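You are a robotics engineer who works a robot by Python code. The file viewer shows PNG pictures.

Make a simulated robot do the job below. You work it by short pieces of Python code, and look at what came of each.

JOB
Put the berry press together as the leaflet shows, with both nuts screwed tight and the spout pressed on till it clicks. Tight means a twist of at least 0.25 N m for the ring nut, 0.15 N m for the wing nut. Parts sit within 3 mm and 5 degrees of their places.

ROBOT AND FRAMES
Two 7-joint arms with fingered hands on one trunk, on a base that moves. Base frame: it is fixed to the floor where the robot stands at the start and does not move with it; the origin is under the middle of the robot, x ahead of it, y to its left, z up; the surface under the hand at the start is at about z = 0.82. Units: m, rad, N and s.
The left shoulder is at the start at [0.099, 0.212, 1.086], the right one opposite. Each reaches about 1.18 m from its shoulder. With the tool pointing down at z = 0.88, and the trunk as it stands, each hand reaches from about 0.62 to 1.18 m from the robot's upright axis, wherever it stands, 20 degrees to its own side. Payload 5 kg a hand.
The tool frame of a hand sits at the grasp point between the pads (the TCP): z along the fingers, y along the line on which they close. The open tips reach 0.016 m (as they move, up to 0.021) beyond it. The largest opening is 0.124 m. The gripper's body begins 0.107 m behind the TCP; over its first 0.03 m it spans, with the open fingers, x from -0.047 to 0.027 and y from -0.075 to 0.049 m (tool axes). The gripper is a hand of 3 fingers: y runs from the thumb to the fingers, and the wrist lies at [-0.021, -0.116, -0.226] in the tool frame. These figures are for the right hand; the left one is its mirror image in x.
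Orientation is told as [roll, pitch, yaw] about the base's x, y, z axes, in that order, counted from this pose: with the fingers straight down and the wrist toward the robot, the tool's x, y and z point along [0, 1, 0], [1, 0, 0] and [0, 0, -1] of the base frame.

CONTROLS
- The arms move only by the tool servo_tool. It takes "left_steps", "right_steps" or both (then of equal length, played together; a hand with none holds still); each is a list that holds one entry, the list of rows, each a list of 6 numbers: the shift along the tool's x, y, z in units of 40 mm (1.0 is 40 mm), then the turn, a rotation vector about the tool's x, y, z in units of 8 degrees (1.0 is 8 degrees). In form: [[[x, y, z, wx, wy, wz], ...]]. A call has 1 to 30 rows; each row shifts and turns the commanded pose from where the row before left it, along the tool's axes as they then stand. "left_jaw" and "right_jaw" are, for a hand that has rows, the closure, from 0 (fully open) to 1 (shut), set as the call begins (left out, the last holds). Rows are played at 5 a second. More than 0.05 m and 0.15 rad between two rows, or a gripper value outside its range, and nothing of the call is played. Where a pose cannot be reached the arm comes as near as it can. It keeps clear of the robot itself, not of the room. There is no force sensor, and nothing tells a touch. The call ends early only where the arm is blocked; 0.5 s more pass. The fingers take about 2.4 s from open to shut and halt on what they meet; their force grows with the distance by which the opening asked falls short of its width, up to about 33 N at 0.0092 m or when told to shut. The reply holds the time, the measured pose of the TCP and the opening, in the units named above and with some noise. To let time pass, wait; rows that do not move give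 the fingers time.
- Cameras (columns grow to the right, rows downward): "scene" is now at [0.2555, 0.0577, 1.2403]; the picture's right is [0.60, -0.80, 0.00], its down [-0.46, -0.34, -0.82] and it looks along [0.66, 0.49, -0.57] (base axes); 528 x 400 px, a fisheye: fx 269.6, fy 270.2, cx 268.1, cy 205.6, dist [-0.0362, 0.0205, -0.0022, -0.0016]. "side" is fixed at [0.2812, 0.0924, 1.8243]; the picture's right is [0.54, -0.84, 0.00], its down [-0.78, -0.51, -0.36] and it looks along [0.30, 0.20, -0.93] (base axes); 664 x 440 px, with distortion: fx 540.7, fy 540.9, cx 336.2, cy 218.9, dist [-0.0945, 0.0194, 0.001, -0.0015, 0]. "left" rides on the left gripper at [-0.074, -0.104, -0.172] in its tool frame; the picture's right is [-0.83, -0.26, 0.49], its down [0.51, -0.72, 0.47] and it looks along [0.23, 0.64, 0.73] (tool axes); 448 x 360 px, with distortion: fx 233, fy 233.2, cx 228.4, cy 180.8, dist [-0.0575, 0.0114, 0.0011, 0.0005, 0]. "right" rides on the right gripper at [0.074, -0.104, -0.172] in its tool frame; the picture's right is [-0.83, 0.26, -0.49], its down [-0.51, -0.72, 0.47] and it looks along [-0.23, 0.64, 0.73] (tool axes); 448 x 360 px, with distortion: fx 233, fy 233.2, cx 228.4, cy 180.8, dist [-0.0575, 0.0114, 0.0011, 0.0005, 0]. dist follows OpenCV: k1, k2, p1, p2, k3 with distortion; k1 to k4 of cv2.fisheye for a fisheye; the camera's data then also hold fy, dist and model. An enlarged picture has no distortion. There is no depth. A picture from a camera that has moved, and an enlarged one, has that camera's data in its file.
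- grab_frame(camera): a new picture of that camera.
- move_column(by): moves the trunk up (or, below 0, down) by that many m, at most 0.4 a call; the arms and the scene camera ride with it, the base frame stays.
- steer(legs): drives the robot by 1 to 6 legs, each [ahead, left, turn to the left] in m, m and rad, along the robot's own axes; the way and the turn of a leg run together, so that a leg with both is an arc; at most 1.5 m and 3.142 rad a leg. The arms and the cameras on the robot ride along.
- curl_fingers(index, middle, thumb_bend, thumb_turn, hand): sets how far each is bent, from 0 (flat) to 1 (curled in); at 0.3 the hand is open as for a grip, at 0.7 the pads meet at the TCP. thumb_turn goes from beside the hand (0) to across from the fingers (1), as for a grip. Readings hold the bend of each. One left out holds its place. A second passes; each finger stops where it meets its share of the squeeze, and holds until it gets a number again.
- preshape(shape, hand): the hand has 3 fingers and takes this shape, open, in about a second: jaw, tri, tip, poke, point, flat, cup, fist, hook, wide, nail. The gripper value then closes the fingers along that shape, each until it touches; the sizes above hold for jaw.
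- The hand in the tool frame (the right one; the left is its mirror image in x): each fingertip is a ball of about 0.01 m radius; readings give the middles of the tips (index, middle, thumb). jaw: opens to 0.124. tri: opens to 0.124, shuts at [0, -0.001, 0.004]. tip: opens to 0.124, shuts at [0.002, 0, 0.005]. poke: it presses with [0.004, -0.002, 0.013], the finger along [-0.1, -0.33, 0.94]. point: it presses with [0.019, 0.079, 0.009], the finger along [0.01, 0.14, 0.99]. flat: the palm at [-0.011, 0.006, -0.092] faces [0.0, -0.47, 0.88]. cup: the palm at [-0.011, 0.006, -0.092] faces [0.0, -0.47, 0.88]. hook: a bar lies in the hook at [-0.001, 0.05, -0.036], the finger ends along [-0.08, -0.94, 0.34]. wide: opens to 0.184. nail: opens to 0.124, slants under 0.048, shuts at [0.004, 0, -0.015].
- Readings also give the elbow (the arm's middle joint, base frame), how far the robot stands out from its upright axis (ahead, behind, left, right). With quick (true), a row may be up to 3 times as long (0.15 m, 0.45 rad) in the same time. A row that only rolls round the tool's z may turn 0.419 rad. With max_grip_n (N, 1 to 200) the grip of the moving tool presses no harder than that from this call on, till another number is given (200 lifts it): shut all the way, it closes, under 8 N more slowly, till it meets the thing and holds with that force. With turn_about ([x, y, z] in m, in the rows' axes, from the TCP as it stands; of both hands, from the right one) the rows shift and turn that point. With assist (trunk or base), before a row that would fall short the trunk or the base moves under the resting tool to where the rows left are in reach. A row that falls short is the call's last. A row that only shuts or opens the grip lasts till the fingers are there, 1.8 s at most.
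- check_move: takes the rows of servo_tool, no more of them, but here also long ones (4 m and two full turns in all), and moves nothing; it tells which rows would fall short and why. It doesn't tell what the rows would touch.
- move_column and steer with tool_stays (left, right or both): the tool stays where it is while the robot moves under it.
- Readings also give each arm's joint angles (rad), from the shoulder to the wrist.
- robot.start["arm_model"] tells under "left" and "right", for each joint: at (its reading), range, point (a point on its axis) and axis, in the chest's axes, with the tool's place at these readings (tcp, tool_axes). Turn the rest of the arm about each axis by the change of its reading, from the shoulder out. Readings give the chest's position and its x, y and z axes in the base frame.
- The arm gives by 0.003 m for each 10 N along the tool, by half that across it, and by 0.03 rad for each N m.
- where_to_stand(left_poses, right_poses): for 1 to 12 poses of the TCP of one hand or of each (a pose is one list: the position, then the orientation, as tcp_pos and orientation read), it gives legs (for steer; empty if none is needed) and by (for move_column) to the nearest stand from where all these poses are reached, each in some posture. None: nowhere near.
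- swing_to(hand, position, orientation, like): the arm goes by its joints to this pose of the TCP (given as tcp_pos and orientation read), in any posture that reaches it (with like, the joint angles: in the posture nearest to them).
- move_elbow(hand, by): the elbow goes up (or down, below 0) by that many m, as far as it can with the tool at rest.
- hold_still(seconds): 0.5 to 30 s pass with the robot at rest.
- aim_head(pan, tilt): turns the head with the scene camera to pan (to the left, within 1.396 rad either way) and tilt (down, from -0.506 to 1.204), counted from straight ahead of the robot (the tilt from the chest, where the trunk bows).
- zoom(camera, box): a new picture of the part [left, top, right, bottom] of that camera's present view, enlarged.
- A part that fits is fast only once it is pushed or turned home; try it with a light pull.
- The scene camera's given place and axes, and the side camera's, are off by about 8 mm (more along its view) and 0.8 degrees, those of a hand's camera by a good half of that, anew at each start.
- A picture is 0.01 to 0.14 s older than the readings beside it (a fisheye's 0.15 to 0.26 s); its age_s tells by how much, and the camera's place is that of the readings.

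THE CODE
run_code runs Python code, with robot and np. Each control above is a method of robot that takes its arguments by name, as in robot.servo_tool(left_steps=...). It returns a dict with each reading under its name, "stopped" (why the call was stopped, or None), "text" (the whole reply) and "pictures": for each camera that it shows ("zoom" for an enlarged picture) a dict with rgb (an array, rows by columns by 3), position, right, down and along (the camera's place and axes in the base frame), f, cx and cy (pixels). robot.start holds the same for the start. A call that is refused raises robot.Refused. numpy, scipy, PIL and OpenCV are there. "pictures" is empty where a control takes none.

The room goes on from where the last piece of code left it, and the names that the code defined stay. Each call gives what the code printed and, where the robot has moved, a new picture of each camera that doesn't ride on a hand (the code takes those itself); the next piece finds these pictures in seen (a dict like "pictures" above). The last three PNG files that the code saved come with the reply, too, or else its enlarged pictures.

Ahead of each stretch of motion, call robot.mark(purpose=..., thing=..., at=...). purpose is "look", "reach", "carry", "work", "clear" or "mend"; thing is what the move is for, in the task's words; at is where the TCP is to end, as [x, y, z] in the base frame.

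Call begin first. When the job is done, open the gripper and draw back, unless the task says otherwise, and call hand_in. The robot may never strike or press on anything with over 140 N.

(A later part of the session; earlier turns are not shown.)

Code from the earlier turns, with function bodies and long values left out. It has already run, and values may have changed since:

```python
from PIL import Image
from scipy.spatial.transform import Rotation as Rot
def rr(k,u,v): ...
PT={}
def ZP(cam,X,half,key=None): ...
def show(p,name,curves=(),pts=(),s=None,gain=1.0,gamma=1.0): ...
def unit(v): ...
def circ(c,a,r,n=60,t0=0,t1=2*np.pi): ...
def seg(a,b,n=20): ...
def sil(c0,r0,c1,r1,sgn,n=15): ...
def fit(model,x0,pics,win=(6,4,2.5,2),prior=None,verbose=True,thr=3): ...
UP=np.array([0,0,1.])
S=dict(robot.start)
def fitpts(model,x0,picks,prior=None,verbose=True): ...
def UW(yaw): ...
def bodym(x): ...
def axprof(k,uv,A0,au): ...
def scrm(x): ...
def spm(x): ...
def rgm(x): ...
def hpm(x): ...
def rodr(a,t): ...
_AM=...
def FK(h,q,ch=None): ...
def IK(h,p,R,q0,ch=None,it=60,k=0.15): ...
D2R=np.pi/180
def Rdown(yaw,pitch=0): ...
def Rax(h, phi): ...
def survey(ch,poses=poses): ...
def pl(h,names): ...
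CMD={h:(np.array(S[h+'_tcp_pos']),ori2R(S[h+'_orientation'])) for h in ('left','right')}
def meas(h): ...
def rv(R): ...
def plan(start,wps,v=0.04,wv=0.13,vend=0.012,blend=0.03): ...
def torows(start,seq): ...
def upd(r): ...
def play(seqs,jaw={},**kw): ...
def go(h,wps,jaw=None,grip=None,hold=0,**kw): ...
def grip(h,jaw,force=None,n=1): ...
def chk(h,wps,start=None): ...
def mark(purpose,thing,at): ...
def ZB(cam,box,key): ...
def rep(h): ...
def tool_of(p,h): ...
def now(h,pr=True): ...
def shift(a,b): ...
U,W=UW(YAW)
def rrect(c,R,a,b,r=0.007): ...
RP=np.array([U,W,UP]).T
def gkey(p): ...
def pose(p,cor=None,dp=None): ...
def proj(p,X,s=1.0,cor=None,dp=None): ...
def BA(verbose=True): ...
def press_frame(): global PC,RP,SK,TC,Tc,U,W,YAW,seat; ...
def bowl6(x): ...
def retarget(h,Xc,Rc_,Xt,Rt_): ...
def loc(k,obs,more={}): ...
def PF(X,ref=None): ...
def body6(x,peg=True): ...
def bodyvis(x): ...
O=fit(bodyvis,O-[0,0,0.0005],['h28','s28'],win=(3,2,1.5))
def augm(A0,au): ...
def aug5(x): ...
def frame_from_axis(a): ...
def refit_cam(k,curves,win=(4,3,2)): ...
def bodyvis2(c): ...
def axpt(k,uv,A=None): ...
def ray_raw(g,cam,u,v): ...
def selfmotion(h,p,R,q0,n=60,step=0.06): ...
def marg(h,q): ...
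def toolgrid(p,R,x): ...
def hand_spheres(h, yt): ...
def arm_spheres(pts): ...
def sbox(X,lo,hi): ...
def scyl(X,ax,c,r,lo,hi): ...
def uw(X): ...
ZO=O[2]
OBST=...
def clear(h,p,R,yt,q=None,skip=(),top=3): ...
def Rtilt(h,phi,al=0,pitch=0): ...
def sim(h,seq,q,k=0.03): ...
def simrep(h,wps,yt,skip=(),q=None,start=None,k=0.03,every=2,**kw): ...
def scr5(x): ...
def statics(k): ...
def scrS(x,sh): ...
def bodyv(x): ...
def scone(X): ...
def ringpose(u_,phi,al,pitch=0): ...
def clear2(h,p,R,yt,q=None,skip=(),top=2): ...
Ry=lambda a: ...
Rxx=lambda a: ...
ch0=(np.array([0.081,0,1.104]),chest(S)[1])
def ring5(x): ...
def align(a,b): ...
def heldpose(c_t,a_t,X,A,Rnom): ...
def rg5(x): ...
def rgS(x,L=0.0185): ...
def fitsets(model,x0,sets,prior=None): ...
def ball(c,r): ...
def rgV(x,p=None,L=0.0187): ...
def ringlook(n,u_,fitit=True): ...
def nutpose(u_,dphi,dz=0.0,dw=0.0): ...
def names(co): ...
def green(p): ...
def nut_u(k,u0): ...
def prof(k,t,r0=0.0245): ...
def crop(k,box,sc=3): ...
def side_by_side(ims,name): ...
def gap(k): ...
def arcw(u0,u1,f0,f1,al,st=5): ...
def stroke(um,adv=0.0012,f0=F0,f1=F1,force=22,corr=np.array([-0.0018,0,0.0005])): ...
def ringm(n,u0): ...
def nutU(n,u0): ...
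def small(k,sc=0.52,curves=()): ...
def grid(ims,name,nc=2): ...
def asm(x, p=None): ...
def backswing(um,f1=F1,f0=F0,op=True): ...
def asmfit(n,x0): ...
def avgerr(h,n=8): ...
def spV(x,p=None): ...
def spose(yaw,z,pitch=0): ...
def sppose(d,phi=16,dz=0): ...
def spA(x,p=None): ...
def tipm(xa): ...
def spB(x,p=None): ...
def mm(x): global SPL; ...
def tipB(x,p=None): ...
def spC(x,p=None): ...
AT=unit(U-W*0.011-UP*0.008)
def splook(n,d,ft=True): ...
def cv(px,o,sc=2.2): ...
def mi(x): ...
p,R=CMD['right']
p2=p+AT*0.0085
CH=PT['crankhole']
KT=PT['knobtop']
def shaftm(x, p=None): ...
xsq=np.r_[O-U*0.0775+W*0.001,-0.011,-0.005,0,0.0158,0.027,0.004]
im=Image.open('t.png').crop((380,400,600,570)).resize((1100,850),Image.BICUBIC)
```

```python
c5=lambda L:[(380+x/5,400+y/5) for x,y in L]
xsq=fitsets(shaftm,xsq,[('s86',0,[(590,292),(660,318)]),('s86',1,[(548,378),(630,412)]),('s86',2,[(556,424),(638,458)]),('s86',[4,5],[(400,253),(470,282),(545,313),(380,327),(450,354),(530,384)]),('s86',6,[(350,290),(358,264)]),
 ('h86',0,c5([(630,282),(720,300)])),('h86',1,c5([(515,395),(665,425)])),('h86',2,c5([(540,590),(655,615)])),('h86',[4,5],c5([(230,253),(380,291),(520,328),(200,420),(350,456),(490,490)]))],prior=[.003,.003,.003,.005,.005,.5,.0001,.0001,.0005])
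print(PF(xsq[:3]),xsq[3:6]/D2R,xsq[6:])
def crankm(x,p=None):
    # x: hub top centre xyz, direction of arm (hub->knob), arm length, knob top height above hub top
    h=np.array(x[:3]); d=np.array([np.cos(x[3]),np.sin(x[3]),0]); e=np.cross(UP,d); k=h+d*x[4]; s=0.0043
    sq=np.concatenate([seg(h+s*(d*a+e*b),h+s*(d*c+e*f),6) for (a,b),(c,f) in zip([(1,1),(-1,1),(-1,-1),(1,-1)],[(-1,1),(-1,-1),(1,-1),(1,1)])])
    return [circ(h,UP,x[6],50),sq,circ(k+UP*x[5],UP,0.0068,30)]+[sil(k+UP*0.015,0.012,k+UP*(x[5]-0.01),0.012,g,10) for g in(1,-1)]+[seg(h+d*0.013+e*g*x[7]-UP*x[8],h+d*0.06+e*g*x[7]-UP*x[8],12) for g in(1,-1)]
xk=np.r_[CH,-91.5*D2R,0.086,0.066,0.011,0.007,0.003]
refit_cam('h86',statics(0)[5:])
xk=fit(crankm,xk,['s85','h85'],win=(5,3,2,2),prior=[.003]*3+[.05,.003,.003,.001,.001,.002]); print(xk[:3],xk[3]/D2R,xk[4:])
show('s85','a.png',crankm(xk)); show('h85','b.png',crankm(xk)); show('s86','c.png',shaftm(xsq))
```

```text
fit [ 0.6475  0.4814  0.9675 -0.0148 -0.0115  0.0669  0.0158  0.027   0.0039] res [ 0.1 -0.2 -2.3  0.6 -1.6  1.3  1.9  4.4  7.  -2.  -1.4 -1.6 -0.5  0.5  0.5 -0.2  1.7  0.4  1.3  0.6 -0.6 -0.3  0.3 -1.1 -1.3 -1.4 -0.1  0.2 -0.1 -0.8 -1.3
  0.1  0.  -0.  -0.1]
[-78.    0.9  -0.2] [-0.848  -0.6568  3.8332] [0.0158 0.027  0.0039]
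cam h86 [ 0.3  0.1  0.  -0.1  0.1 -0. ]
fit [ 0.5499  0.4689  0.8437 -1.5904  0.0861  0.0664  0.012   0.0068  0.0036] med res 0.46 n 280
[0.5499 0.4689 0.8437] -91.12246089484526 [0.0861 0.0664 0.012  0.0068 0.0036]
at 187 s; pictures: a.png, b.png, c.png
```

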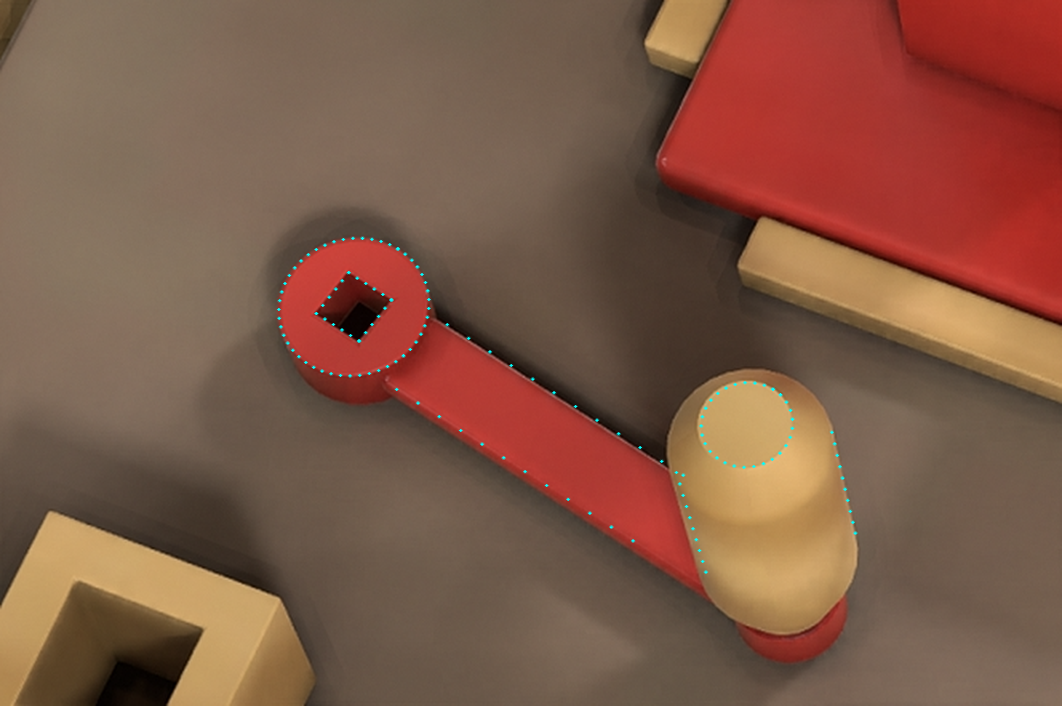

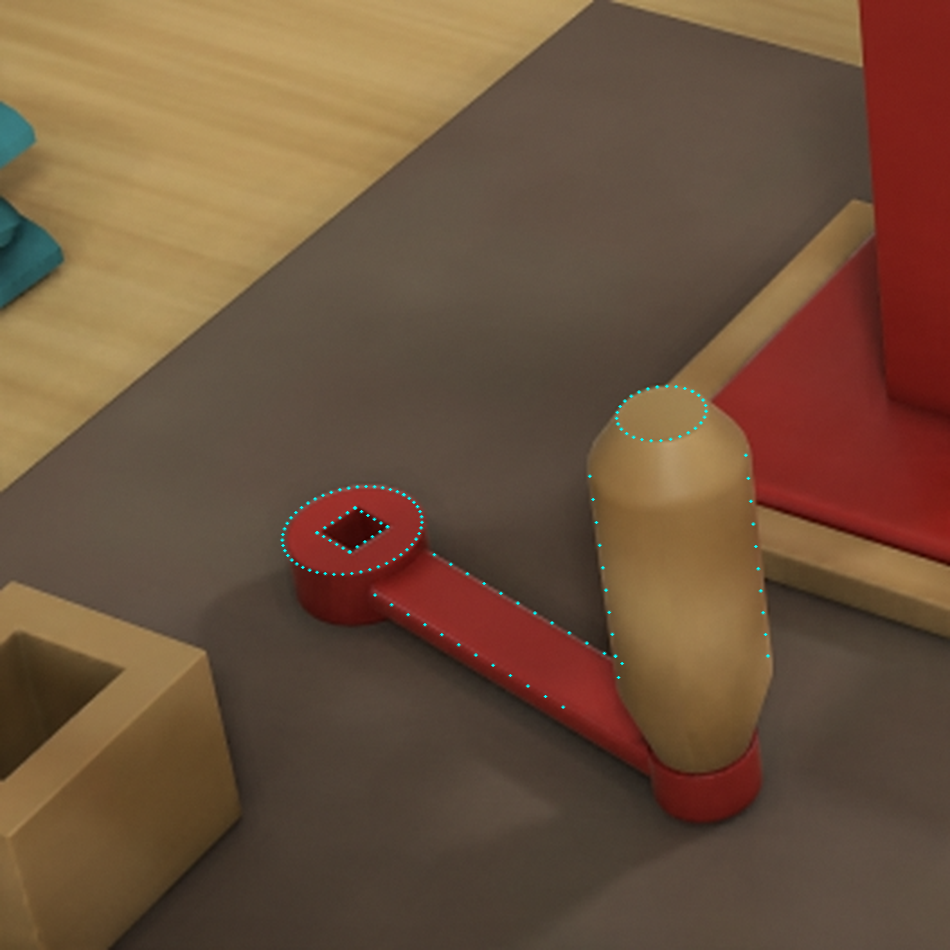

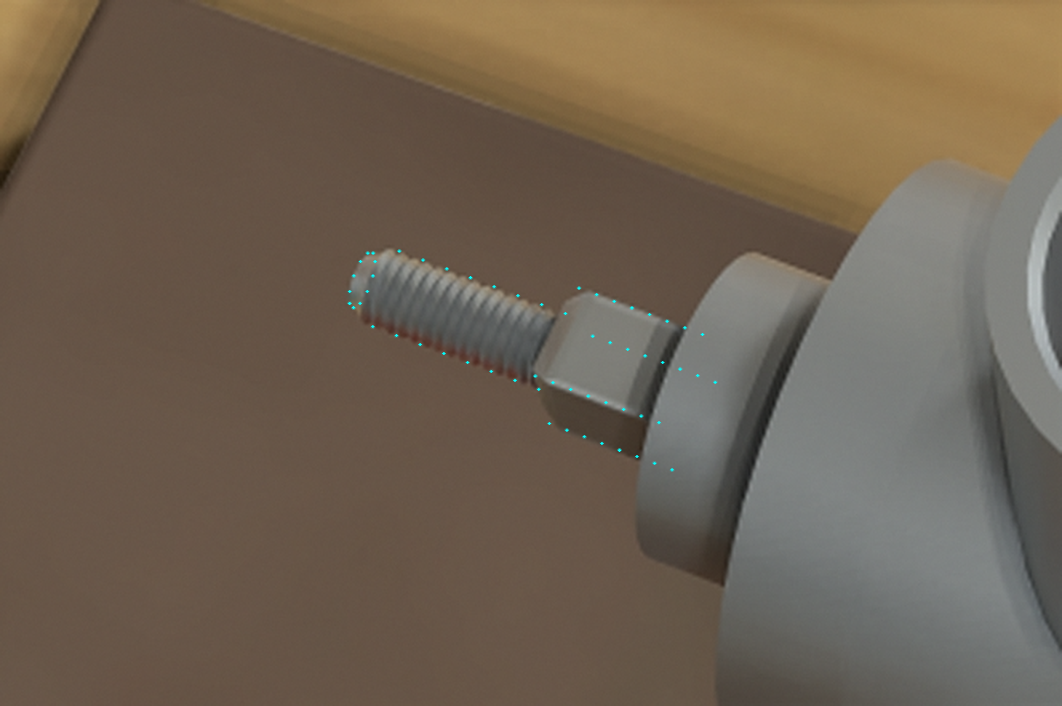

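```python
HUB=xk[:3].copy(); dK=np.array([np.cos(xk[3]),np.sin(xk[3]),0]); LK=xk[4]
Cp=np.array([-UP,dK,np.cross(-UP,dK)]).T
def Cplace(roll=3.8,a=U):
    d=rodr(a,roll*D2R)@unit(-UP-a*(a@-UP)); return np.array([a,d,np.cross(a,d)]).T
GK=np.array([0.003,-0.001,0.005]); HG=0.036
def kposes(phi,al,pitch,uh=-0.0625,hg=HG):
    Cq=Cplace(); R=Rtilt('left',phi,al,pitch); Rp=Cp@Cq.T@R; g=np.array([-hg,LK,0])
    return (HUB+Cp@g-Rp@GK,Rp),(O+U*uh+Cq@g-R@GK,R)
qL=np.array(S['left_joint angles']); print(qL,CMD['left'][0])
for phi in (20,35,50,65):
  for al in (25,40,55):
    for pitch in (0,):
        (p1,R1),(p2,R2)=kposes(phi,al,pitch)
        q1,e1,m1,pt1=IK('left',p1,R1,qL,ch0,k=0.05); q2,e2,m2,pt2=IK('left',p2,R2,q1,ch0,k=0.05)
        print(phi,al,pitch,'pick e%.3f m%.2f'%(e1,m1),clear('left',p1,R1,0.036,q1,('knob',),2),'| place e%.3f m%.2f'%(e2,m2),np.round(pt2[3],2),clear('left',p2,R2,0.034,q2,('knob',),2))
```

```text
[ 0.447  1.503  0.593  1.73   2.189 -1.728 -1.086] [0.53  0.555 1.02 ]
20 25 0 pick e0.000 m0.39 [(29, 'base', 'thumb3'), (34, 'post', 'thumb2')] | place e0.905 m0.00 [0.09 0.51 0.72] [(-56, 'cloth', 'fore0.13'), (-25, 'table', 'fore0.13')]
20 40 0 pick e0.000 m0.28 [(21, 'wall', 'fore0.44'), (29, 'base', 'thumb3')] | place e0.939 m0.00 [0.08 0.58 0.78] [(-30, 'cloth', 'fore0.16'), (10, 'table', 'fore0.16')]
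20 55 0 pick e0.000 m0.24 [(20, 'block', 'idx0'), (28, 'base', 'thumb3')] | place e0.988 m0.00 [0.04 0.63 0.87] [(18, 'cloth', 'fore0.16'), (23, 'mat', 'mid2')]
35 25 0 pick e0.000 m0.40 [(23, 'wall', 'fore0.44'), (31, 'base', 'thumb3')] | place e0.831 m0.00 [0.11 0.54 0.74] [(-53, 'cloth', 'fore0.16'), (-15, 'table', 'fore0.16')]
35 40 0 pick e0.000 m0.46 [(10, 'wall', 'fore0.44'), (30, 'base', 'thumb3')] | place e0.872 m0.00 [0.11 0.59 0.8 ] [(-20, 'cloth', 'fore0.20'), (8, 'mat', 'mid1')]
35 55 0 pick e0.000 m0.38 [(28, 'block', 'idx0'), (29, 'base', 'thumb3')] | place e0.913 m0.00 [0.1  0.64 0.87] [(13, 'mat', 'mid1'), (21, 'table', 'mid1')]
50 25 0 pick e0.000 m0.50 [(4, 'wall', 'fore0.44'), (34, 'base', 'thumb3')] | place e0.758 m0.00 [0.16 0.55 0.76] [(-53, 'cloth', 'fore0.20'), (-14, 'table', 'fore0.23')]
50 40 0 pick e0.000 m0.46 [(19, 'wall', 'fore0.44'), (32, 'mat', 'idx2')] | place e0.801 m0.00 [0.19 0.59 0.81] [(-27, 'cloth', 'fore0.26'), (-2, 'mat', 'mid1')]
50 55 0 pick e0.000 m0.45 [(26, 'cloth', 'fore0.16'), (30, 'mat', 'idx2')] | place e0.854 m0.00 [0.22 0.62 0.87] [(2, 'mat', 'mid1'), (10, 'table', 'mid1')]
65 25 0 pick e0.000 m0.41 [(4, 'wall', 'fore0.44'), (35, 'mat', 'idx2')] | place e0.692 m0.00 [0.25 0.55 0.79] [(-62, 'cloth', 'fore0.29'), (-30, 'table', 'fore0.32')]
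65 40 0 pick e0.000 m0.35 [(32, 'mat', 'idx2'), (33, 'wall', 'fore0.44')] | place e0.841 m0.00 [0.32 0.56 0.86] [(-57, 'cloth', 'fore0.41'), (-27, 'shelf', 'fore0.04')]
65 55 0 pick e0.000 m0.31 [(30, 'mat', 'idx2'), (31, 'block', 'thumb1')] | place e1.060 m0.00 [0.41 0.54 0.93] [(-51, 'cloth', 'fore0.20'), (-30, 'table', 'fore0.04')]
at 187 s; pictures: none, as the robot has not moved
```

```python
rngL=_AM['left'][5]; print(np.round(rngL,2))
rs=np.random.RandomState(0)
def IKm(h,p,R,n=10,seeds=()):
    rng=_AM[h][5]; out=[]
    for i in range(n+len(seeds)):
        q0=np.array(seeds[i]) if i<len(seeds) else rs.uniform(rng[:,0]*0.8,rng[:,1]*0.8)
        q,e,m,pts=IK(h,p,R,q0,ch0,it=50,k=0.1)
        if e<0.002 and not any(np.abs(q-o[0]).max()<0.5 for o in out): out.append((q,m,pts))
    return sorted(out,key=lambda o:-o[1])
for phi in (0,20,35,50):
  for al in (40,55,70):
        (p1,R1),(p2,R2)=kposes(phi,al,0)
        for nm,(p,R) in(('pick',(p1,R1)),('place',(p2,R2))):
            for q,m,pts in IKm('left',p,R,6,[qL])[:2]:
                print(phi,al,nm,'m%.2f'%m,np.round(q,2),np.round(pts[3],2),clear('left',p,R,0.034,q,('knob',),2))
```

```text
[[-1.15  2.97]
 [-0.4   2.57]
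 [-2.57  2.57]
 [ 0.03  2.51]
 [-2.86  2.86]
 [-2.01  2.01]
 [-3.    3.  ]]
0 40 pick m0.31 [-0.21  1.92  0.59  1.77 -0.57  1.7   0.12] [0.25 0.65 1.19] [(22, 'block', 'idx1'), (24, 'barrel', 'thumb0')]
0 40 pick m0.18 [ 2.3   1.34 -1.75  1.77 -0.71  1.83  0.31] [0.24 0.67 1.1 ] [(22, 'block', 'idx1'), (24, 'barrel', 'thumb0')]
0 40 place m0.66 [ 0.18  1.22  0.57  1.85  1.88 -0.87  0.41] [0.06 0.67 0.95] [(9, 'wall', 'fore0.44'), (32, 'mat', 'mid2')]
0 40 place m0.44 [ 0.79  0.66  0.61  1.85  1.37 -1.57  0.45] [0.19 0.52 0.74] [(-46, 'cloth', 'fore0.23'), (-11, 'table', 'fore0.23')]
0 55 pick m0.32 [-0.13  1.99  0.34  1.69 -0.34  1.68 -0.21] [0.26 0.64 1.22] [(12, 'block', 'idx1'), (25, 'post', 'thumb2')]
0 55 pick m0.08 [ 2.66 -0.02  2.27  1.69  0.65  1.92 -1.54] [0.54 0.23 1.29] [(12, 'block', 'idx1'), (25, 'post', 'thumb2')]
0 55 place m0.58 [-0.46  1.42  1.07  1.93  1.76 -0.75  0.51] [0.07 0.69 1.06] [(-11, 'wall', 'fore0.44'), (34, 'mat', 'mid2')]
0 55 place m0.58 [ 0.19  1.29  0.58  1.93  1.62 -0.95  0.54] [0.08 0.68 0.98] [(3, 'wall', 'fore0.44'), (34, 'mat', 'mid2')]
0 70 pick m0.14 [ 1.93  1.37 -1.5   1.62 -0.42  1.87 -0.08] [0.22 0.67 1.06] [(1, 'block', 'idx0'), (23, 'mat', 'cam0')]
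0 70 place m0.51 [ 0.23  1.37  0.54  2.01  1.38 -1.05  0.66] [0.1  0.68 1.01] [(-1, 'wall', 'fore0.44'), (37, 'mat', 'mid2')]
0 70 place m0.44 [ 0.59  1.15  0.37  2.01 -1.88  1.31 -2.56] [0.12 0.65 0.91] [(35, 'wall', 'fore0.44'), (37, 'mat', 'mid2')]
20 40 pick m0.40 [ 0.19  2.16 -0.07  1.86 -0.2   1.34 -0.01] [0.24 0.61 1.32] [(29, 'base', 'thumb3'), (32, 'block', 'idx1')]
20 40 pick m0.30 [-0.15  1.73  0.64  1.86  2.55 -1.53 -2.71] [0.19 0.68 1.14] [(19, 'wall', 'fore0.44'), (29, 'base', 'thumb3')]
20 40 place m0.78 [ 0.25  1.43  0.4   1.73  2.03 -1.02  0.58] [0.11 0.69 1.03] [(-2, 'wall', 'fore0.44'), (20, 'mat', 'mid2')]
20 40 place m0.61 [ 1.34  1.63 -0.86  1.73  2.25 -0.87  0.46] [0.11 0.69 1.11] [(-4, 'wall', 'fore0.44'), (20, 'mat', 'mid2')]
20 55 pick m0.45 [ 1.91  1.52 -1.41  1.82 -0.52  1.56  0.27] [0.16 0.69 1.08] [(7, 'wall', 'fore0.44'), (20, 'block', 'idx0')]
20 55 pick m0.44 [-0.71  1.62  1.19  1.82 -0.5   1.54  0.25] [0.16 0.69 1.09] [(7, 'wall', 'fore0.44'), (20, 'block', 'idx0')]
20 55 place m0.75 [ 0.23  1.58  0.38  1.77  1.92 -1.04  0.59] [0.13 0.69 1.1 ] [(1, 'wall', 'fore0.44'), (23, 'mat', 'mid2')]
20 55 place m0.75 [ 1.68  1.57 -1.06  1.77  1.91 -1.05  0.6 ] [0.13 0.69 1.09] [(1, 'wall', 'fore0.44'), (23, 'mat', 'mid2')]
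20 70 pick m0.47 [ 2.24  1.54 -1.86  1.77 -0.33  1.54 -0.03] [0.15 0.69 1.08] [(-15, 'cloth', 'cam0'), (4, 'block', 'idx0')]
20 70 pick m0.17 [ 0.69  1.03  0.18  1.77  2.42 -1.84 -2.66] [0.15 0.62 0.85] [(-20, 'cloth', 'fore0.23'), (4, 'block', 'idx0')]
20 70 place m0.70 [ 0.18  1.72  0.39  1.81  1.8  -1.07  0.62] [0.16 0.68 1.15] [(13, 'wall', 'fore0.44'), (26, 'mat', 'mid2')]
20 70 place m0.61 [ 1.09  1.38 -0.26  1.81  1.55 -1.4   0.65] [0.17 0.68 1.02] [(18, 'wall', 'fore0.44'), (26, 'mat', 'mid2')]
35 40 pick m0.56 [ 1.51  1.57 -0.94  1.95 -0.68  1.4   0.69] [0.13 0.69 1.09] [(1, 'wall', 'fore0.44'), (31, 'base', 'thumb3')]
35 40 pick m0.45 [ 0.66  1.36  0.07  1.95  2.31 -1.56 -2.29] [0.14 0.68 1.  ] [(11, 'wall', 'fore0.44'), (31, 'base', 'thumb3')]
35 40 place m0.71 [ 1.54  1.52 -0.95  1.62  2.15 -1.17  0.67] [0.15 0.69 1.08] [(6, 'wall', 'fore0.44'), (8, 'mat', 'mid1')]
35 40 place m0.55 [ 0.08  1.68  0.37  1.62  2.31 -1.07  0.58] [0.16 0.69 1.13] [(8, 'mat', 'mid1'), (9, 'wall', 'fore0.44')]
35 55 pick m0.58 [ 1.25  1.66 -0.82  1.94 -0.44  1.28  0.31] [0.11 0.69 1.12] [(-5, 'wall', 'fore0.44'), (28, 'block', 'idx0')]
35 55 pick m0.57 [ 0.45  1.99 -0.32  1.94 -0.06  1.18 -0.1 ] [0.16 0.65 1.27] [(28, 'block', 'idx0'), (30, 'base', 'thumb3')]
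35 55 place m0.66 [ 0.02  1.8   0.42  1.62  2.21 -1.13  0.55] [0.19 0.67 1.17] [(13, 'mat', 'mid1'), (21, 'table', 'mid1')]
35 55 place m0.49 [ 1.2   1.32 -0.36  1.62 -1.37  1.52 -2.41] [0.2  0.67 1.  ] [(13, 'mat', 'mid1'), (21, 'table', 'mid1')]
35 70 pick m0.61 [ 0.44  1.94 -0.4   1.91  0.1   1.24 -0.4 ] [0.16 0.66 1.24] [(-15, 'cloth', 'cam0'), (9, 'block', 'idx0')]
35 70 pick m0.33 [ 0.51  0.92  0.42  1.91  2.31 -1.67 -2.52] [0.1  0.6  0.81] [(-24, 'cloth', 'fore0.20'), (9, 'block', 'idx0')]
35 70 place m0.66 [-0.01  1.91  0.44  1.63  2.08 -1.18  0.53] [0.23 0.66 1.21] [(16, 'mat', 'mid1'), (24, 'table', 'mid1')]
35 70 place m0.63 [-0.52  1.77  1.13  1.63  1.88 -1.37  0.61] [0.22 0.67 1.13] [(16, 'mat', 'mid1'), (24, 'table', 'mid1')]
50 40 pick m0.46 [-0.26  1.45  0.88  2.05 -0.79  1.24  0.93] [0.09 0.69 1.06] [(-8, 'wall', 'fore0.44'), (32, 'mat', 'idx2')]
50 40 pick m0.46 [ 0.48  1.19  0.37  2.05 -1.    1.5   1.14] [0.11 0.66 0.92] [(24, 'wall', 'fore0.44'), (32, 'mat', 'idx2')]
50 40 place m0.45 [ 1.24  1.31 -0.46  1.48  1.99 -1.56  0.89] [0.2  0.67 1.  ] [(-2, 'mat', 'mid1'), (2, 'mill', 'wrist0')]
50 40 place m0.42 [-0.18  1.8   0.55  1.48  2.44 -1.24  0.65] [0.21 0.67 1.16] [(-2, 'mat', 'mid1'), (2, 'mill', 'wrist0')]
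50 55 pick m0.45 [ 0.38  1.01  0.52  2.07  2.15 -1.47 -2.19] [0.07 0.63 0.85] [(30, 'mat', 'idx2'), (31, 'cloth', 'fore0.16')]
50 55 pick m0.45 [ 1.26  1.79 -0.93  2.07 -0.33  0.98  0.31] [0.07 0.68 1.17] [(-6, 'wall', 'fore0.44'), (30, 'mat', 'idx2')]
50 55 place m0.51 [-0.21  1.92  0.56  1.45  2.36 -1.33  0.56] [0.25 0.65 1.19] [(2, 'mat', 'mid1'), (10, 'table', 'mid1')]
50 55 place m0.32 [ 1.62  1.29 -0.85  1.45 -1.25  1.68 -2.37] [0.24 0.66 1.03] [(2, 'mat', 'mid1'), (10, 'table', 'mid1')]
50 70 pick m0.46 [ 0.4   0.8   0.58  2.05  2.16 -1.51 -2.36] [0.06 0.57 0.78] [(-15, 'cloth', 'cam0'), (17, 'block', 'palm0')]
50 70 pick m0.46 [ 0.67  1.98 -0.67  2.05  0.27  1.   -0.47] [0.12 0.66 1.26] [(-15, 'cloth', 'cam0'), (17, 'block', 'palm0')]
50 70 place m0.54 [-0.22  2.03  0.55  1.45  2.25 -1.39  0.48] [0.29 0.63 1.22] [(5, 'mat', 'mid1'), (13, 'table', 'mid1')]
50 70 place m0.29 [ 2.4  -0.09  1.81  1.45  1.29  1.71  2.27] [0.57 0.2  1.18] [(5, 'mat', 'mid1'), (13, 'table', 'mid1')]
at 187 s; pictures: none, as the robot has not moved
```

```python
ZB('scene',[0,0,240,260],'h87'); ZB('side',[0,0,300,260],'s87')
pts=[np.r_[(O+U*-0.455+W*w)[:2],z] for w in(-0.6,-0.5,-0.4,-0.3,-0.2,-0.1,0,0.1) for z in(0.0,0.4,0.82,1.1)]
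show('h87','a.png',[],pts); show('s87','b.png',[],pts)
```

```text
at 187 s; pictures: a.png, b.png
```

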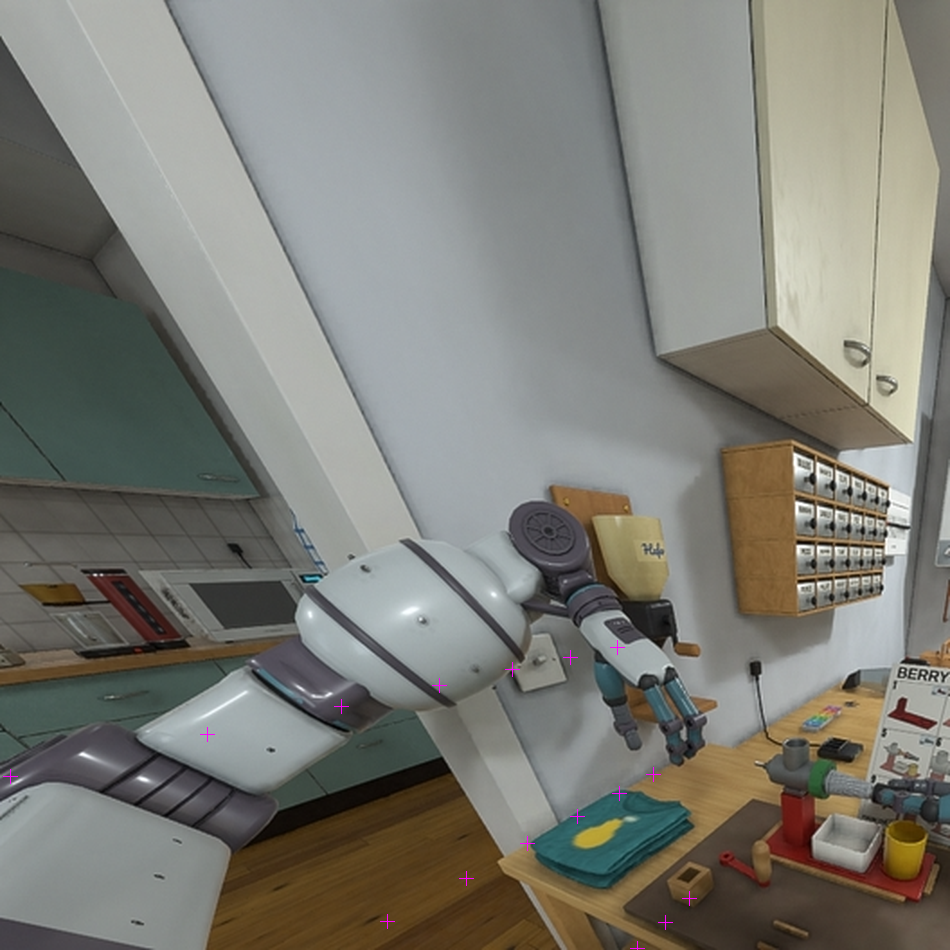

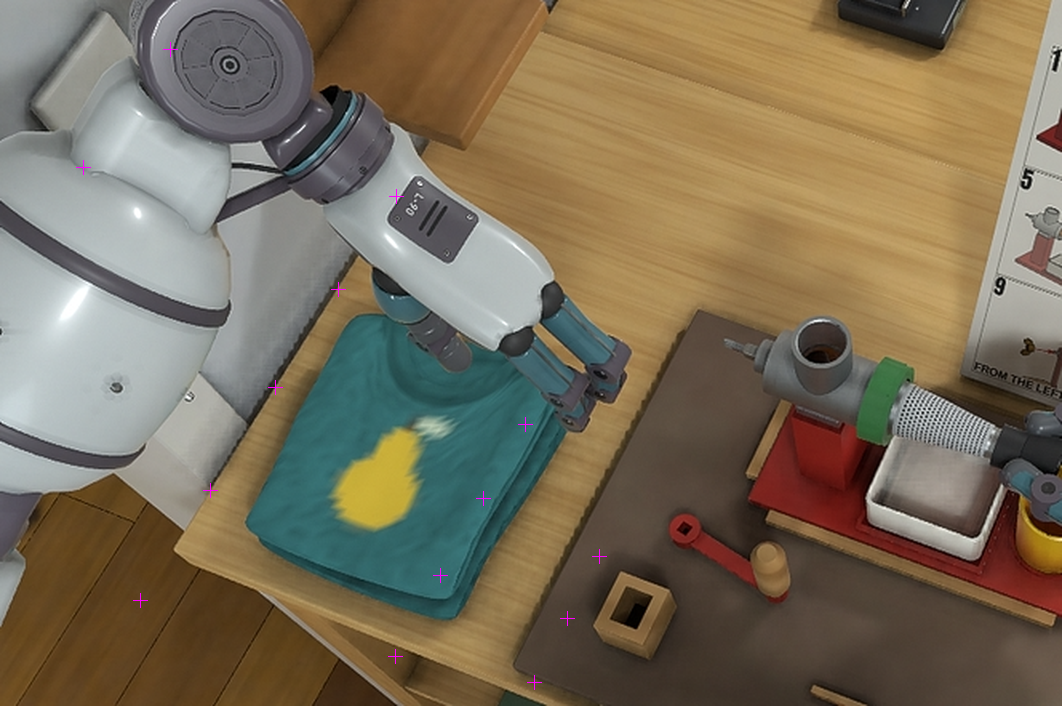

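```python
def vline(*picks):
    A=[];b=[]
    for k,u_,v_ in picks:
        o,d=rr(k,u_,v_)[:2]; n=unit(np.array([-d[1],d[0]])); A.append(n); b.append(n@o[:2])
    x=np.linalg.lstsq(np.array(A),np.array(b),rcond=None)[0]; return x
print(rr('h87',300,520))
for nm,pk in (('frame right edge',[('h87',300,285),('h87',555,815),('s87',200,377),('s87',248,428)]),('frame left edge',[('h87',300,520),('h87',500,855),('s87',112,472),('s87',183,528)])):
    x=vline(*pk); print(nm,x,PF(np.r_[x,O[2]]))
# rays at the known wall offset
for u_,v_ in((300,520),(420,535)):
    o,d=rr('h87',u_,v_)[:2]
    for uu in(-0.47,-0.52,-0.6): t=(uu-(o-O)@U)/(d@U); print(u_,uu,PF(o+t*d))
```

```text
(array([0.258 , 0.0542, 1.2433]), array([0.1121, 0.9925, 0.0479]))
frame right edge [0.414  0.7096] [-346.  -185.6    0. ]
frame left edge [0.3496 0.8961] [-541.2 -213.8    0. ]
300 -0.47 [-470.  -232.4  312.7]
300 -0.52 [-520.  -216.8  315.2]
300 -0.6 [-600.  -192.   319.2]
420 -0.47 [-470.  -129.8  302.8]
420 -0.52 [-520.  -107.4  304.7]
420 -0.6 [-600.   -71.4  307.6]
at 187 s; pictures: none, as the robot has not moved
```

```python
OBST['wall']=lambda X:sbox(X,[-0.9,-0.25,0],[-0.47,1.5,2.5])
def crank_pts(p,R,Rp,pp):
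    # crank points riding with the tool (grasped at pose pp,Rp)
    L=np.array([HUB,HUB-UP*0.013,HUB+dK*LK-UP*0.013,HUB+dK*LK+UP*0.066,HUB+dK*LK*0.5-UP*0.006]); return p+(L-pp)@Rp@R.T
def objclear(X,r,skip=()):
    X=(X-np.r_[O[:2],0])@RP; return sorted((round(float((f(X)-r).min())*1000),n) for n,f in OBST.items() if n not in skip)[0]
def crankpath(phi,al):
    (p1,R1),(p2,R2)=kposes(phi,al,0)
    app=[(p1+UP*0.075-R1[:,2]*0.02,R1),(p1+UP*0.04,R1),(p1,R1)]
    seq=plan(CMD['left'],app,blend=0.02); o=sim('left',seq,qL); qa=o[-1][0]
    pa=p1+UP*0.10; qa2=sim('left',plan((p1,R1),[(pa,R1)]),qa)[-1][0]
    pb=p2-U*0.05+UP*0.03; qb=IK('left',pb,R2,np.array([0.25,1.5,0.4,1.7,2.1,-1.05,0.58]),ch0,k=0.02)[0]
    wps=[(p1+UP*0.04,R1)]
    for t in np.linspace(0,1,9):
        Rm=FK('left',qa2+(qb-qa2)*t,ch0)[1]; Rm=R1 if t==0 else R2 if t==1 else Rm
        wps.append((pa+(pb-pa)*t+UP*0.035*np.sin(np.pi*t),Rm))
    wps+=[(p2-U*0.04,R2)]
    return app,wps,(p1,R1),(p2,R2),qa
for phi,al in ((22,48),(30,50)):
    app,wps,(p1,R1),(p2,R2),qa=crankpath(phi,al); print('==',phi,al,np.round(qa,2))
    simrep('left',app,0.045,every=3,blend=0.02)
    seq=plan((p1,R1),wps+[(p2,R2)],blend=0.02); o=sim('left',seq,qa)
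    for i,((p,R),(q,e,m,pts)) in enumerate(zip(seq,o)):
        if i%3==0 or i==len(seq)-1: print(i,PF(p),'e%.3f m%.2f'%(e,m),np.round(q,1),np.round(pts[3],2),clear('left',p,R,0.02,q,('knob',),1),objclear(crank_pts(p,R,R1,p1),0.012,('knob',)))
```

```text
== 22 48 [ 0.15  1.74  0.26  1.85  2.68 -1.46 -2.88]
0 [-165.4 -101.6   50. ] e0.000 m0.29 elb [0.12 0.69 1.07] [(70, 'wall', 'fore0.20'), (96, 'barrel', 'mid1')]
3 [-129.4 -106.4   38. ] e0.000 m0.32 elb [0.12 0.69 1.05] [(79, 'wall', 'fore0.20'), (92, 'barrel', 'mid2')]
6 [ -92.1 -111.4   25.7] e0.000 m0.34 elb [0.12 0.69 1.04] [(87, 'wall', 'fore0.23'), (88, 'knob', 'idx2')]
9 [ -54.8 -116.3   13.3] e0.000 m0.33 elb [0.13 0.69 1.07] [(54, 'barrel', 'thumb3'), (59, 'boss', 'thumb3')]
12 [ -15.3 -120.   -12.9] e0.000 m0.17 elb [0.15 0.68 1.15] [(31, 'barrel', 'thumb2'), (40, 'knob', 'idx2')]
15 [  -5.  -117.5  -86.8] e0.000 m0.12 elb [0.17 0.68 1.16] [(20, 'knob', 'thumb3'), (26, 'base', 'thumb3')]
0 [  -5.  -117.5  -64.4] e0.000 m0.17 [ 0.2  1.7  0.3  1.9  2.7 -1.5 -2.8] [0.16 0.68 1.15] [(44, 'block', 'idx1')] (11, 'mat')
3 [ -12.  -111.4   15.2] e0.000 m0.16 [ 0.3  1.7  0.3  1.8  2.7 -1.6 -2.5] [0.16 0.68 1.16] [(48, 'barrel', 'thumb2')] (70, 'block')
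6 [-28.8 -96.7  19.6] e0.000 m0.18 [ 0.4  1.8  0.3  1.8  2.7 -1.5 -2.2] [0.16 0.68 1.19] [(44, 'barrel', 'thumb3')] (54, 'neck')
9 [-45.7 -82.   21.8] e0.000 m0.18 [ 0.4  1.8  0.2  1.8  2.7 -1.4 -1.8] [0.16 0.67 1.21] [(43, 'barrel', 'thumb3')] (39, 'barrel')
12 [-62.5 -67.3  20.5] e0.000 m0.18 [ 0.4  1.9  0.2  1.7  2.7 -1.3 -1.5] [0.17 0.66 1.23] [(25, 'barrel', 'mid2')] (28, 'barrel')
15 [-79.2 -52.7  14.9] e0.000 m0.17 [ 0.4  1.9  0.1  1.7  2.7 -1.2 -1.2] [0.17 0.66 1.25] [(4, 'barrel', 'mid1')] (31, 'boss')
18 [-96.  -38.    4.7] e0.000 m0.16 [ 0.4  2.   0.   1.7  2.7 -1.2 -0.9] [0.17 0.65 1.26] [(5, 'boss', 'mid1')] (49, 'boss')
21 [-112.7  -23.4   -9.7] e0.000 m0.16 [ 0.4  2.  -0.1  1.6  2.7 -1.1 -0.6] [0.17 0.65 1.27] [(24, 'boss', 'idx1')] (45, 'barrel')
24 [-129.5   -8.8  -27.4] e0.000 m0.14 [ 0.5  2.  -0.2  1.6  2.7 -1.  -0.3] [0.17 0.65 1.27] [(53, 'mill', 'wrist0')] (38, 'boss')
27 [-146.3    5.9  -47. ] e0.000 m0.11 [ 0.5  2.  -0.3  1.6  2.7 -0.8  0. ] [0.16 0.65 1.28] [(57, 'cloth', 'mid2')] (39, 'boss')
30 [-99.6   8.8 -81. ] e0.000 m0.18 [ 0.4  2.  -0.2  1.7  2.7 -0.7  0.1] [0.17 0.65 1.27] [(26, 'mat', 'mid1')] (-13, 'boss')
== 30 50 [ 0.61  1.25  0.16  1.91  2.34 -1.63 -2.44]
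0 [-164.8 -101.8   49.8] e0.000 m0.29 elb [0.12 0.69 1.06] [(71, 'wall', 'fore0.20'), (96, 'barrel', 'mid1')]
3 [-125.6 -107.8   36.6] e0.000 m0.33 elb [0.12 0.69 1.03] [(81, 'wall', 'fore0.20'), (91, 'barrel', 'mid2')]
6 [ -85.1 -113.9   23. ] e0.000 m0.34 elb [0.12 0.68 1.01] [(82, 'knob', 'idx2'), (89, 'boss', 'thumb3')]
9 [ -44.6 -120.     9.4] e0.000 m0.34 elb [0.13 0.68 0.99] [(53, 'barrel', 'thumb3'), (60, 'boss', 'thumb3')]
12 [  -6.5 -118.9  -45.1] e0.000 m0.36 elb [0.14 0.67 0.97] [(22, 'knob', 'thumb3'), (40, 'post', 'thumb3')]
14 [  -4.7 -118.2  -87. ] e0.000 m0.38 elb [0.13 0.67 0.95] [(20, 'knob', 'thumb3'), (26, 'base', 'thumb3')]
0 [  -4.7 -118.2  -65. ] e0.000 m0.37 [ 0.6  1.3  0.2  1.9  2.4 -1.6 -2.4] [0.13 0.67 0.96] [(47, 'block', 'idx1')] (11, 'mat')
3 [ -11.  -112.7   14.8] e0.000 m0.36 [ 0.8  1.4  0.1  1.9  2.5 -1.6 -2.2] [0.14 0.68 1.02] [(52, 'barrel', 'thumb2')] (68, 'block')
6 [-26.9 -98.6  19. ] e0.000 m0.36 [ 1.   1.5 -0.1  1.9  2.5 -1.5 -1.9] [0.15 0.69 1.06] [(48, 'barrel', 'thumb3')] (54, 'neck')
9 [-43.  -84.4  21.5] e0.000 m0.45 [ 1.1  1.4 -0.2  1.8  2.4 -1.5 -1.5] [0.16 0.68 1.04] [(45, 'barrel', 'thumb3')] (39, 'barrel')
12 [-59.4 -70.   20.9] e0.000 m0.46 [ 1.2  1.4 -0.3  1.8  2.3 -1.5 -1.1] [0.17 0.68 1.04] [(26, 'barrel', 'mid2')] (28, 'barrel')
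15 [-76.  -55.3  16. ] e0.000 m0.47 [ 1.3  1.4 -0.4  1.7  2.2 -1.5 -0.8] [0.18 0.68 1.04] [(5, 'barrel', 'mid1')] (31, 'boss')
18 [-93.  -40.3   6.3] e0.000 m0.49 [ 1.3  1.4 -0.4  1.6  2.2 -1.5 -0.4] [0.18 0.68 1.04] [(4, 'boss', 'mid1')] (48, 'boss')
21 [-110.3  -25.1   -8.1] e0.000 m0.53 [ 1.3  1.4 -0.5  1.6  2.1 -1.5 -0.1] [0.18 0.68 1.05] [(23, 'boss', 'idx1')] (42, 'barrel')
24 [-128.    -9.5  -26.4] e0.000 m0.59 [ 1.3  1.5 -0.5  1.6  2.1 -1.4  0.2] [0.17 0.69 1.06] [(35, 'mill', 'wrist0')] (36, 'boss')
27 [-146.     6.5  -47.4] e0.000 m0.67 [ 1.3  1.5 -0.6  1.6  2.  -1.3  0.5] [0.15 0.69 1.07] [(38, 'mill', 'wrist0')] (41, 'boss')
30 [-99.4   9.5 -81.5] e0.000 m0.76 [ 1.3  1.5 -0.6  1.7  2.  -1.2  0.7] [0.16 0.69 1.06] [(21, 'mat', 'mid1')] (-13, 'boss')
at 187 s; pictures: none, as the robot has not moved
```

```python
HT=np.array([0.7603,-0.0178,0.924]); print(PF(HT))
qR=np.array(S['right_joint angles'])
for yaw in (10,40,70,100):
    R=Rdown(yaw*D2R); p=HT-UP*0.004; q,e,m,pts=IK('right',p,R,np.array([2.2,0.46,-1.6,2.0,1.0,-1.2,1.2]),ch0,k=0.05)
    p2=O+UP*0.125; q2,e2,m2,pts2=IK('right',p2,R,q,ch0,k=0.05)
    X=(np.array([p+R@np.array([x,y,z]) for x,y,z in((0.01,0.118,-0.03),(-0.02,0.118,-0.03),(0,-0.114,-0.02))])-np.r_[O[:2],0])@RP
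    print(yaw,'e%.3f m%.2f'%(e,m),np.round(q,2),np.round(pts[3],2),np.round(OBST['leaflet'](X),3),'| e%.3f m%.2f'%(e2,m2),np.round(q2,2))
p,R=CMD['right']
RPK=Rdown(55*D2R); PPK=np.array([0.745,-0.05,1.04])
Rm=R@Rot.from_rotvec(rv(R.T@RPK)*0.25).as_matrix()
wR=[(p+AT*0.03+UP*0.003,R),(p+AT*0.075+UP*0.045-W*0.01,Rm),(PPK,RPK)]
OBST['spoutf']=lambda X:scyl(X,0,(0,ZO),0.02,0.128,0.173)
simrep('right',wR,0.04,every=2,blend=0.02)
```

```text
[433.5  17.9 -43.7]
10 e0.000 m0.56 [ 2.25  0.65 -1.52  1.95  1.05 -1.36  1.17] [ 0.5  -0.47  1.12] [0.051 0.052 0.246] | e0.000 m0.18 [ 2.54 -0.22 -1.44  1.34  1.25 -1.58  1.38]
40 e0.000 m0.63 [ 2.22  0.72 -1.49  1.89  1.3  -1.09  0.54] [ 0.48 -0.5   1.1 ] [0.068 0.056 0.233] | e0.000 m0.28 [ 2.46 -0.13 -1.38  1.39  1.31 -1.35  0.87]
70 e0.000 m0.77 [ 2.19  0.7  -1.46  1.73  1.72 -1.05 -0.21] [ 0.49 -0.49  1.1 ] [0.108 0.086 0.198] | e0.000 m0.31 [ 2.43 -0.09 -1.36  1.31  1.6  -1.18  0.24]
100 e0.000 m0.73 [ 2.15  0.61 -1.4   1.54  2.01 -1.28 -0.86] [ 0.51 -0.46  1.08] [0.16  0.134 0.149] | e0.000 m0.25 [ 2.4  -0.15 -1.33  1.11  1.93 -1.26 -0.45]
0 [178.4  -2.4   6.1] e0.000 m0.52 elb [ 0.47 -0.41  0.86] [(8, 'spoutf', 'mid2'), (24, 'cup', 'mid2')]
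2 [210.2  -7.7  27.4] e0.000 m0.53 elb [ 0.49 -0.46  0.95] [(25, 'spoutf', 'mid2'), (51, 'cup', 'mid2')]
4 [236.4 -12.5  47.8] e0.000 m0.56 elb [ 0.49 -0.48  1.04] [(53, 'spoutf', 'idx2'), (79, 'cup', 'mid2')]
6 [277.1 -11.   52.8] e0.000 m0.61 elb [ 0.49 -0.49  1.07] [(86, 'spoutf', 'idx2'), (105, 'cup', 'mid2')]
8 [318.4  -9.2  57.1] e0.000 m0.65 elb [ 0.48 -0.5   1.09] [(98, 'hopper', 'mid2'), (121, 'spoutf', 'idx2')]
10 [359.7  -7.5  61.5] e0.000 m0.69 elb [ 0.48 -0.5   1.11] [(88, 'hopper', 'mid2'), (153, 'leaflet', 'mid0')]
12 [401.   -5.7  65.8] e0.000 m0.69 elb [ 0.47 -0.51  1.13] [(91, 'hopper', 'thumb3'), (158, 'leaflet', 'mid1')]
14 [440.1  -4.1  69.9] e0.000 m0.65 elb [ 0.47 -0.51  1.14] [(96, 'hopper', 'thumb3'), (162, 'leaflet', 'mid1')]
16 [462.3  -3.1  72.3] e0.000 m0.63 elb [ 0.46 -0.52  1.15] [(100, 'hopper', 'mid2'), (164, 'leaflet', 'mid1')]
at 187 s; pictures: none, as the robot has not moved
```

```python
PHK,ALK=30,50
app,wpsK,(pK1,RK1),(pK2,RK2),qa=crankpath(PHK,ALK)
mark('clear','spout',PPK)
grip('right',0.5)
sR=plan(CMD['right'],wR,blend=0.02); sL=plan(CMD['left'],app,blend=0.02,vend=0.008); print(len(sR),len(sL))
n=max(len(sR),len(sL))+3; sR+=[sR[-1]]*(n-len(sR)); sL+=[sL[-1]]*(n-len(sL))
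mark('reach','crank',pK1)
play({'right':sR,'left':sL},{'left':0.52})
KC=HUB+dK*LK+UP*HG
ZP('side',KC,0.07,'s88'); ZP('scene',KC,0.08,'h88'); ZP('left',KC,0.07,'l88')
pm,Rm=meas('left'); T=[pm+Rm@np.array(t) for t in S['left_fingertips']]; print([np.round((t-KC)*1000,1) for t in T])
show('s88','a.png',crankm(xk),T); show('h88','b.png',crankm(xk),T); show('l88','c.png',crankm(xk),T,gamma=0.7)
```

```text
right t 188.5 tcp [0.6888 0.2497 0.9744] err mm [-0.   0.2  3. ] rot deg [-0.26  0.19  0.06] w 0.0606 q [1.595, 0.445, -1.093, 1.984, 0.719, -0.583, 2.169] elbow [0.4763, -0.3876, 0.8451] chest [0.0829, 0.0008, 1.099] [-0.0034, -0.0049, 0.0] stopped None
tips [[0.0082, 0.0402, 0.0046], [-0.0163, 0.0401, 0.0049], [0.0, -0.0422, 0.003]] [0.5, 0.5, 0.51, 1.0]
17 15
right t 192.6 tcp [ 0.7442 -0.0495  1.0423] err mm [-0.8  0.5  2.3] rot deg [0.2  0.28 0.12] w 0.0609 q [2.347, 0.757, -1.37, 1.805, 1.674, -1.194, 0.126] elbow [0.4684, -0.5154, 1.1472] chest [0.084, -0.0004, 1.0971] [-0.0034, -0.0049, 0.0] stopped None
left t 192.6 tcp [0.5446 0.3865 0.8835] err mm [ 0.3 -0.6  2.8] rot deg [ 0.14 -0.05 -0.04] w 0.0592 q [0.658, 1.208, 0.18, 1.911, 2.32, -1.677, -2.386] elbow [0.139, 0.6618, 0.9225] chest [0.084, -0.0004, 1.0971] [-0.0034, -0.0049, 0.0] stopped None
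[array([-37.7, -15.1,  -6.3]), array([-30.1, -28.1,  14. ]), array([32. , 22.6,  2.1])]
at 193 s; pictures: scene, side, a.png, b.png, c.png
```

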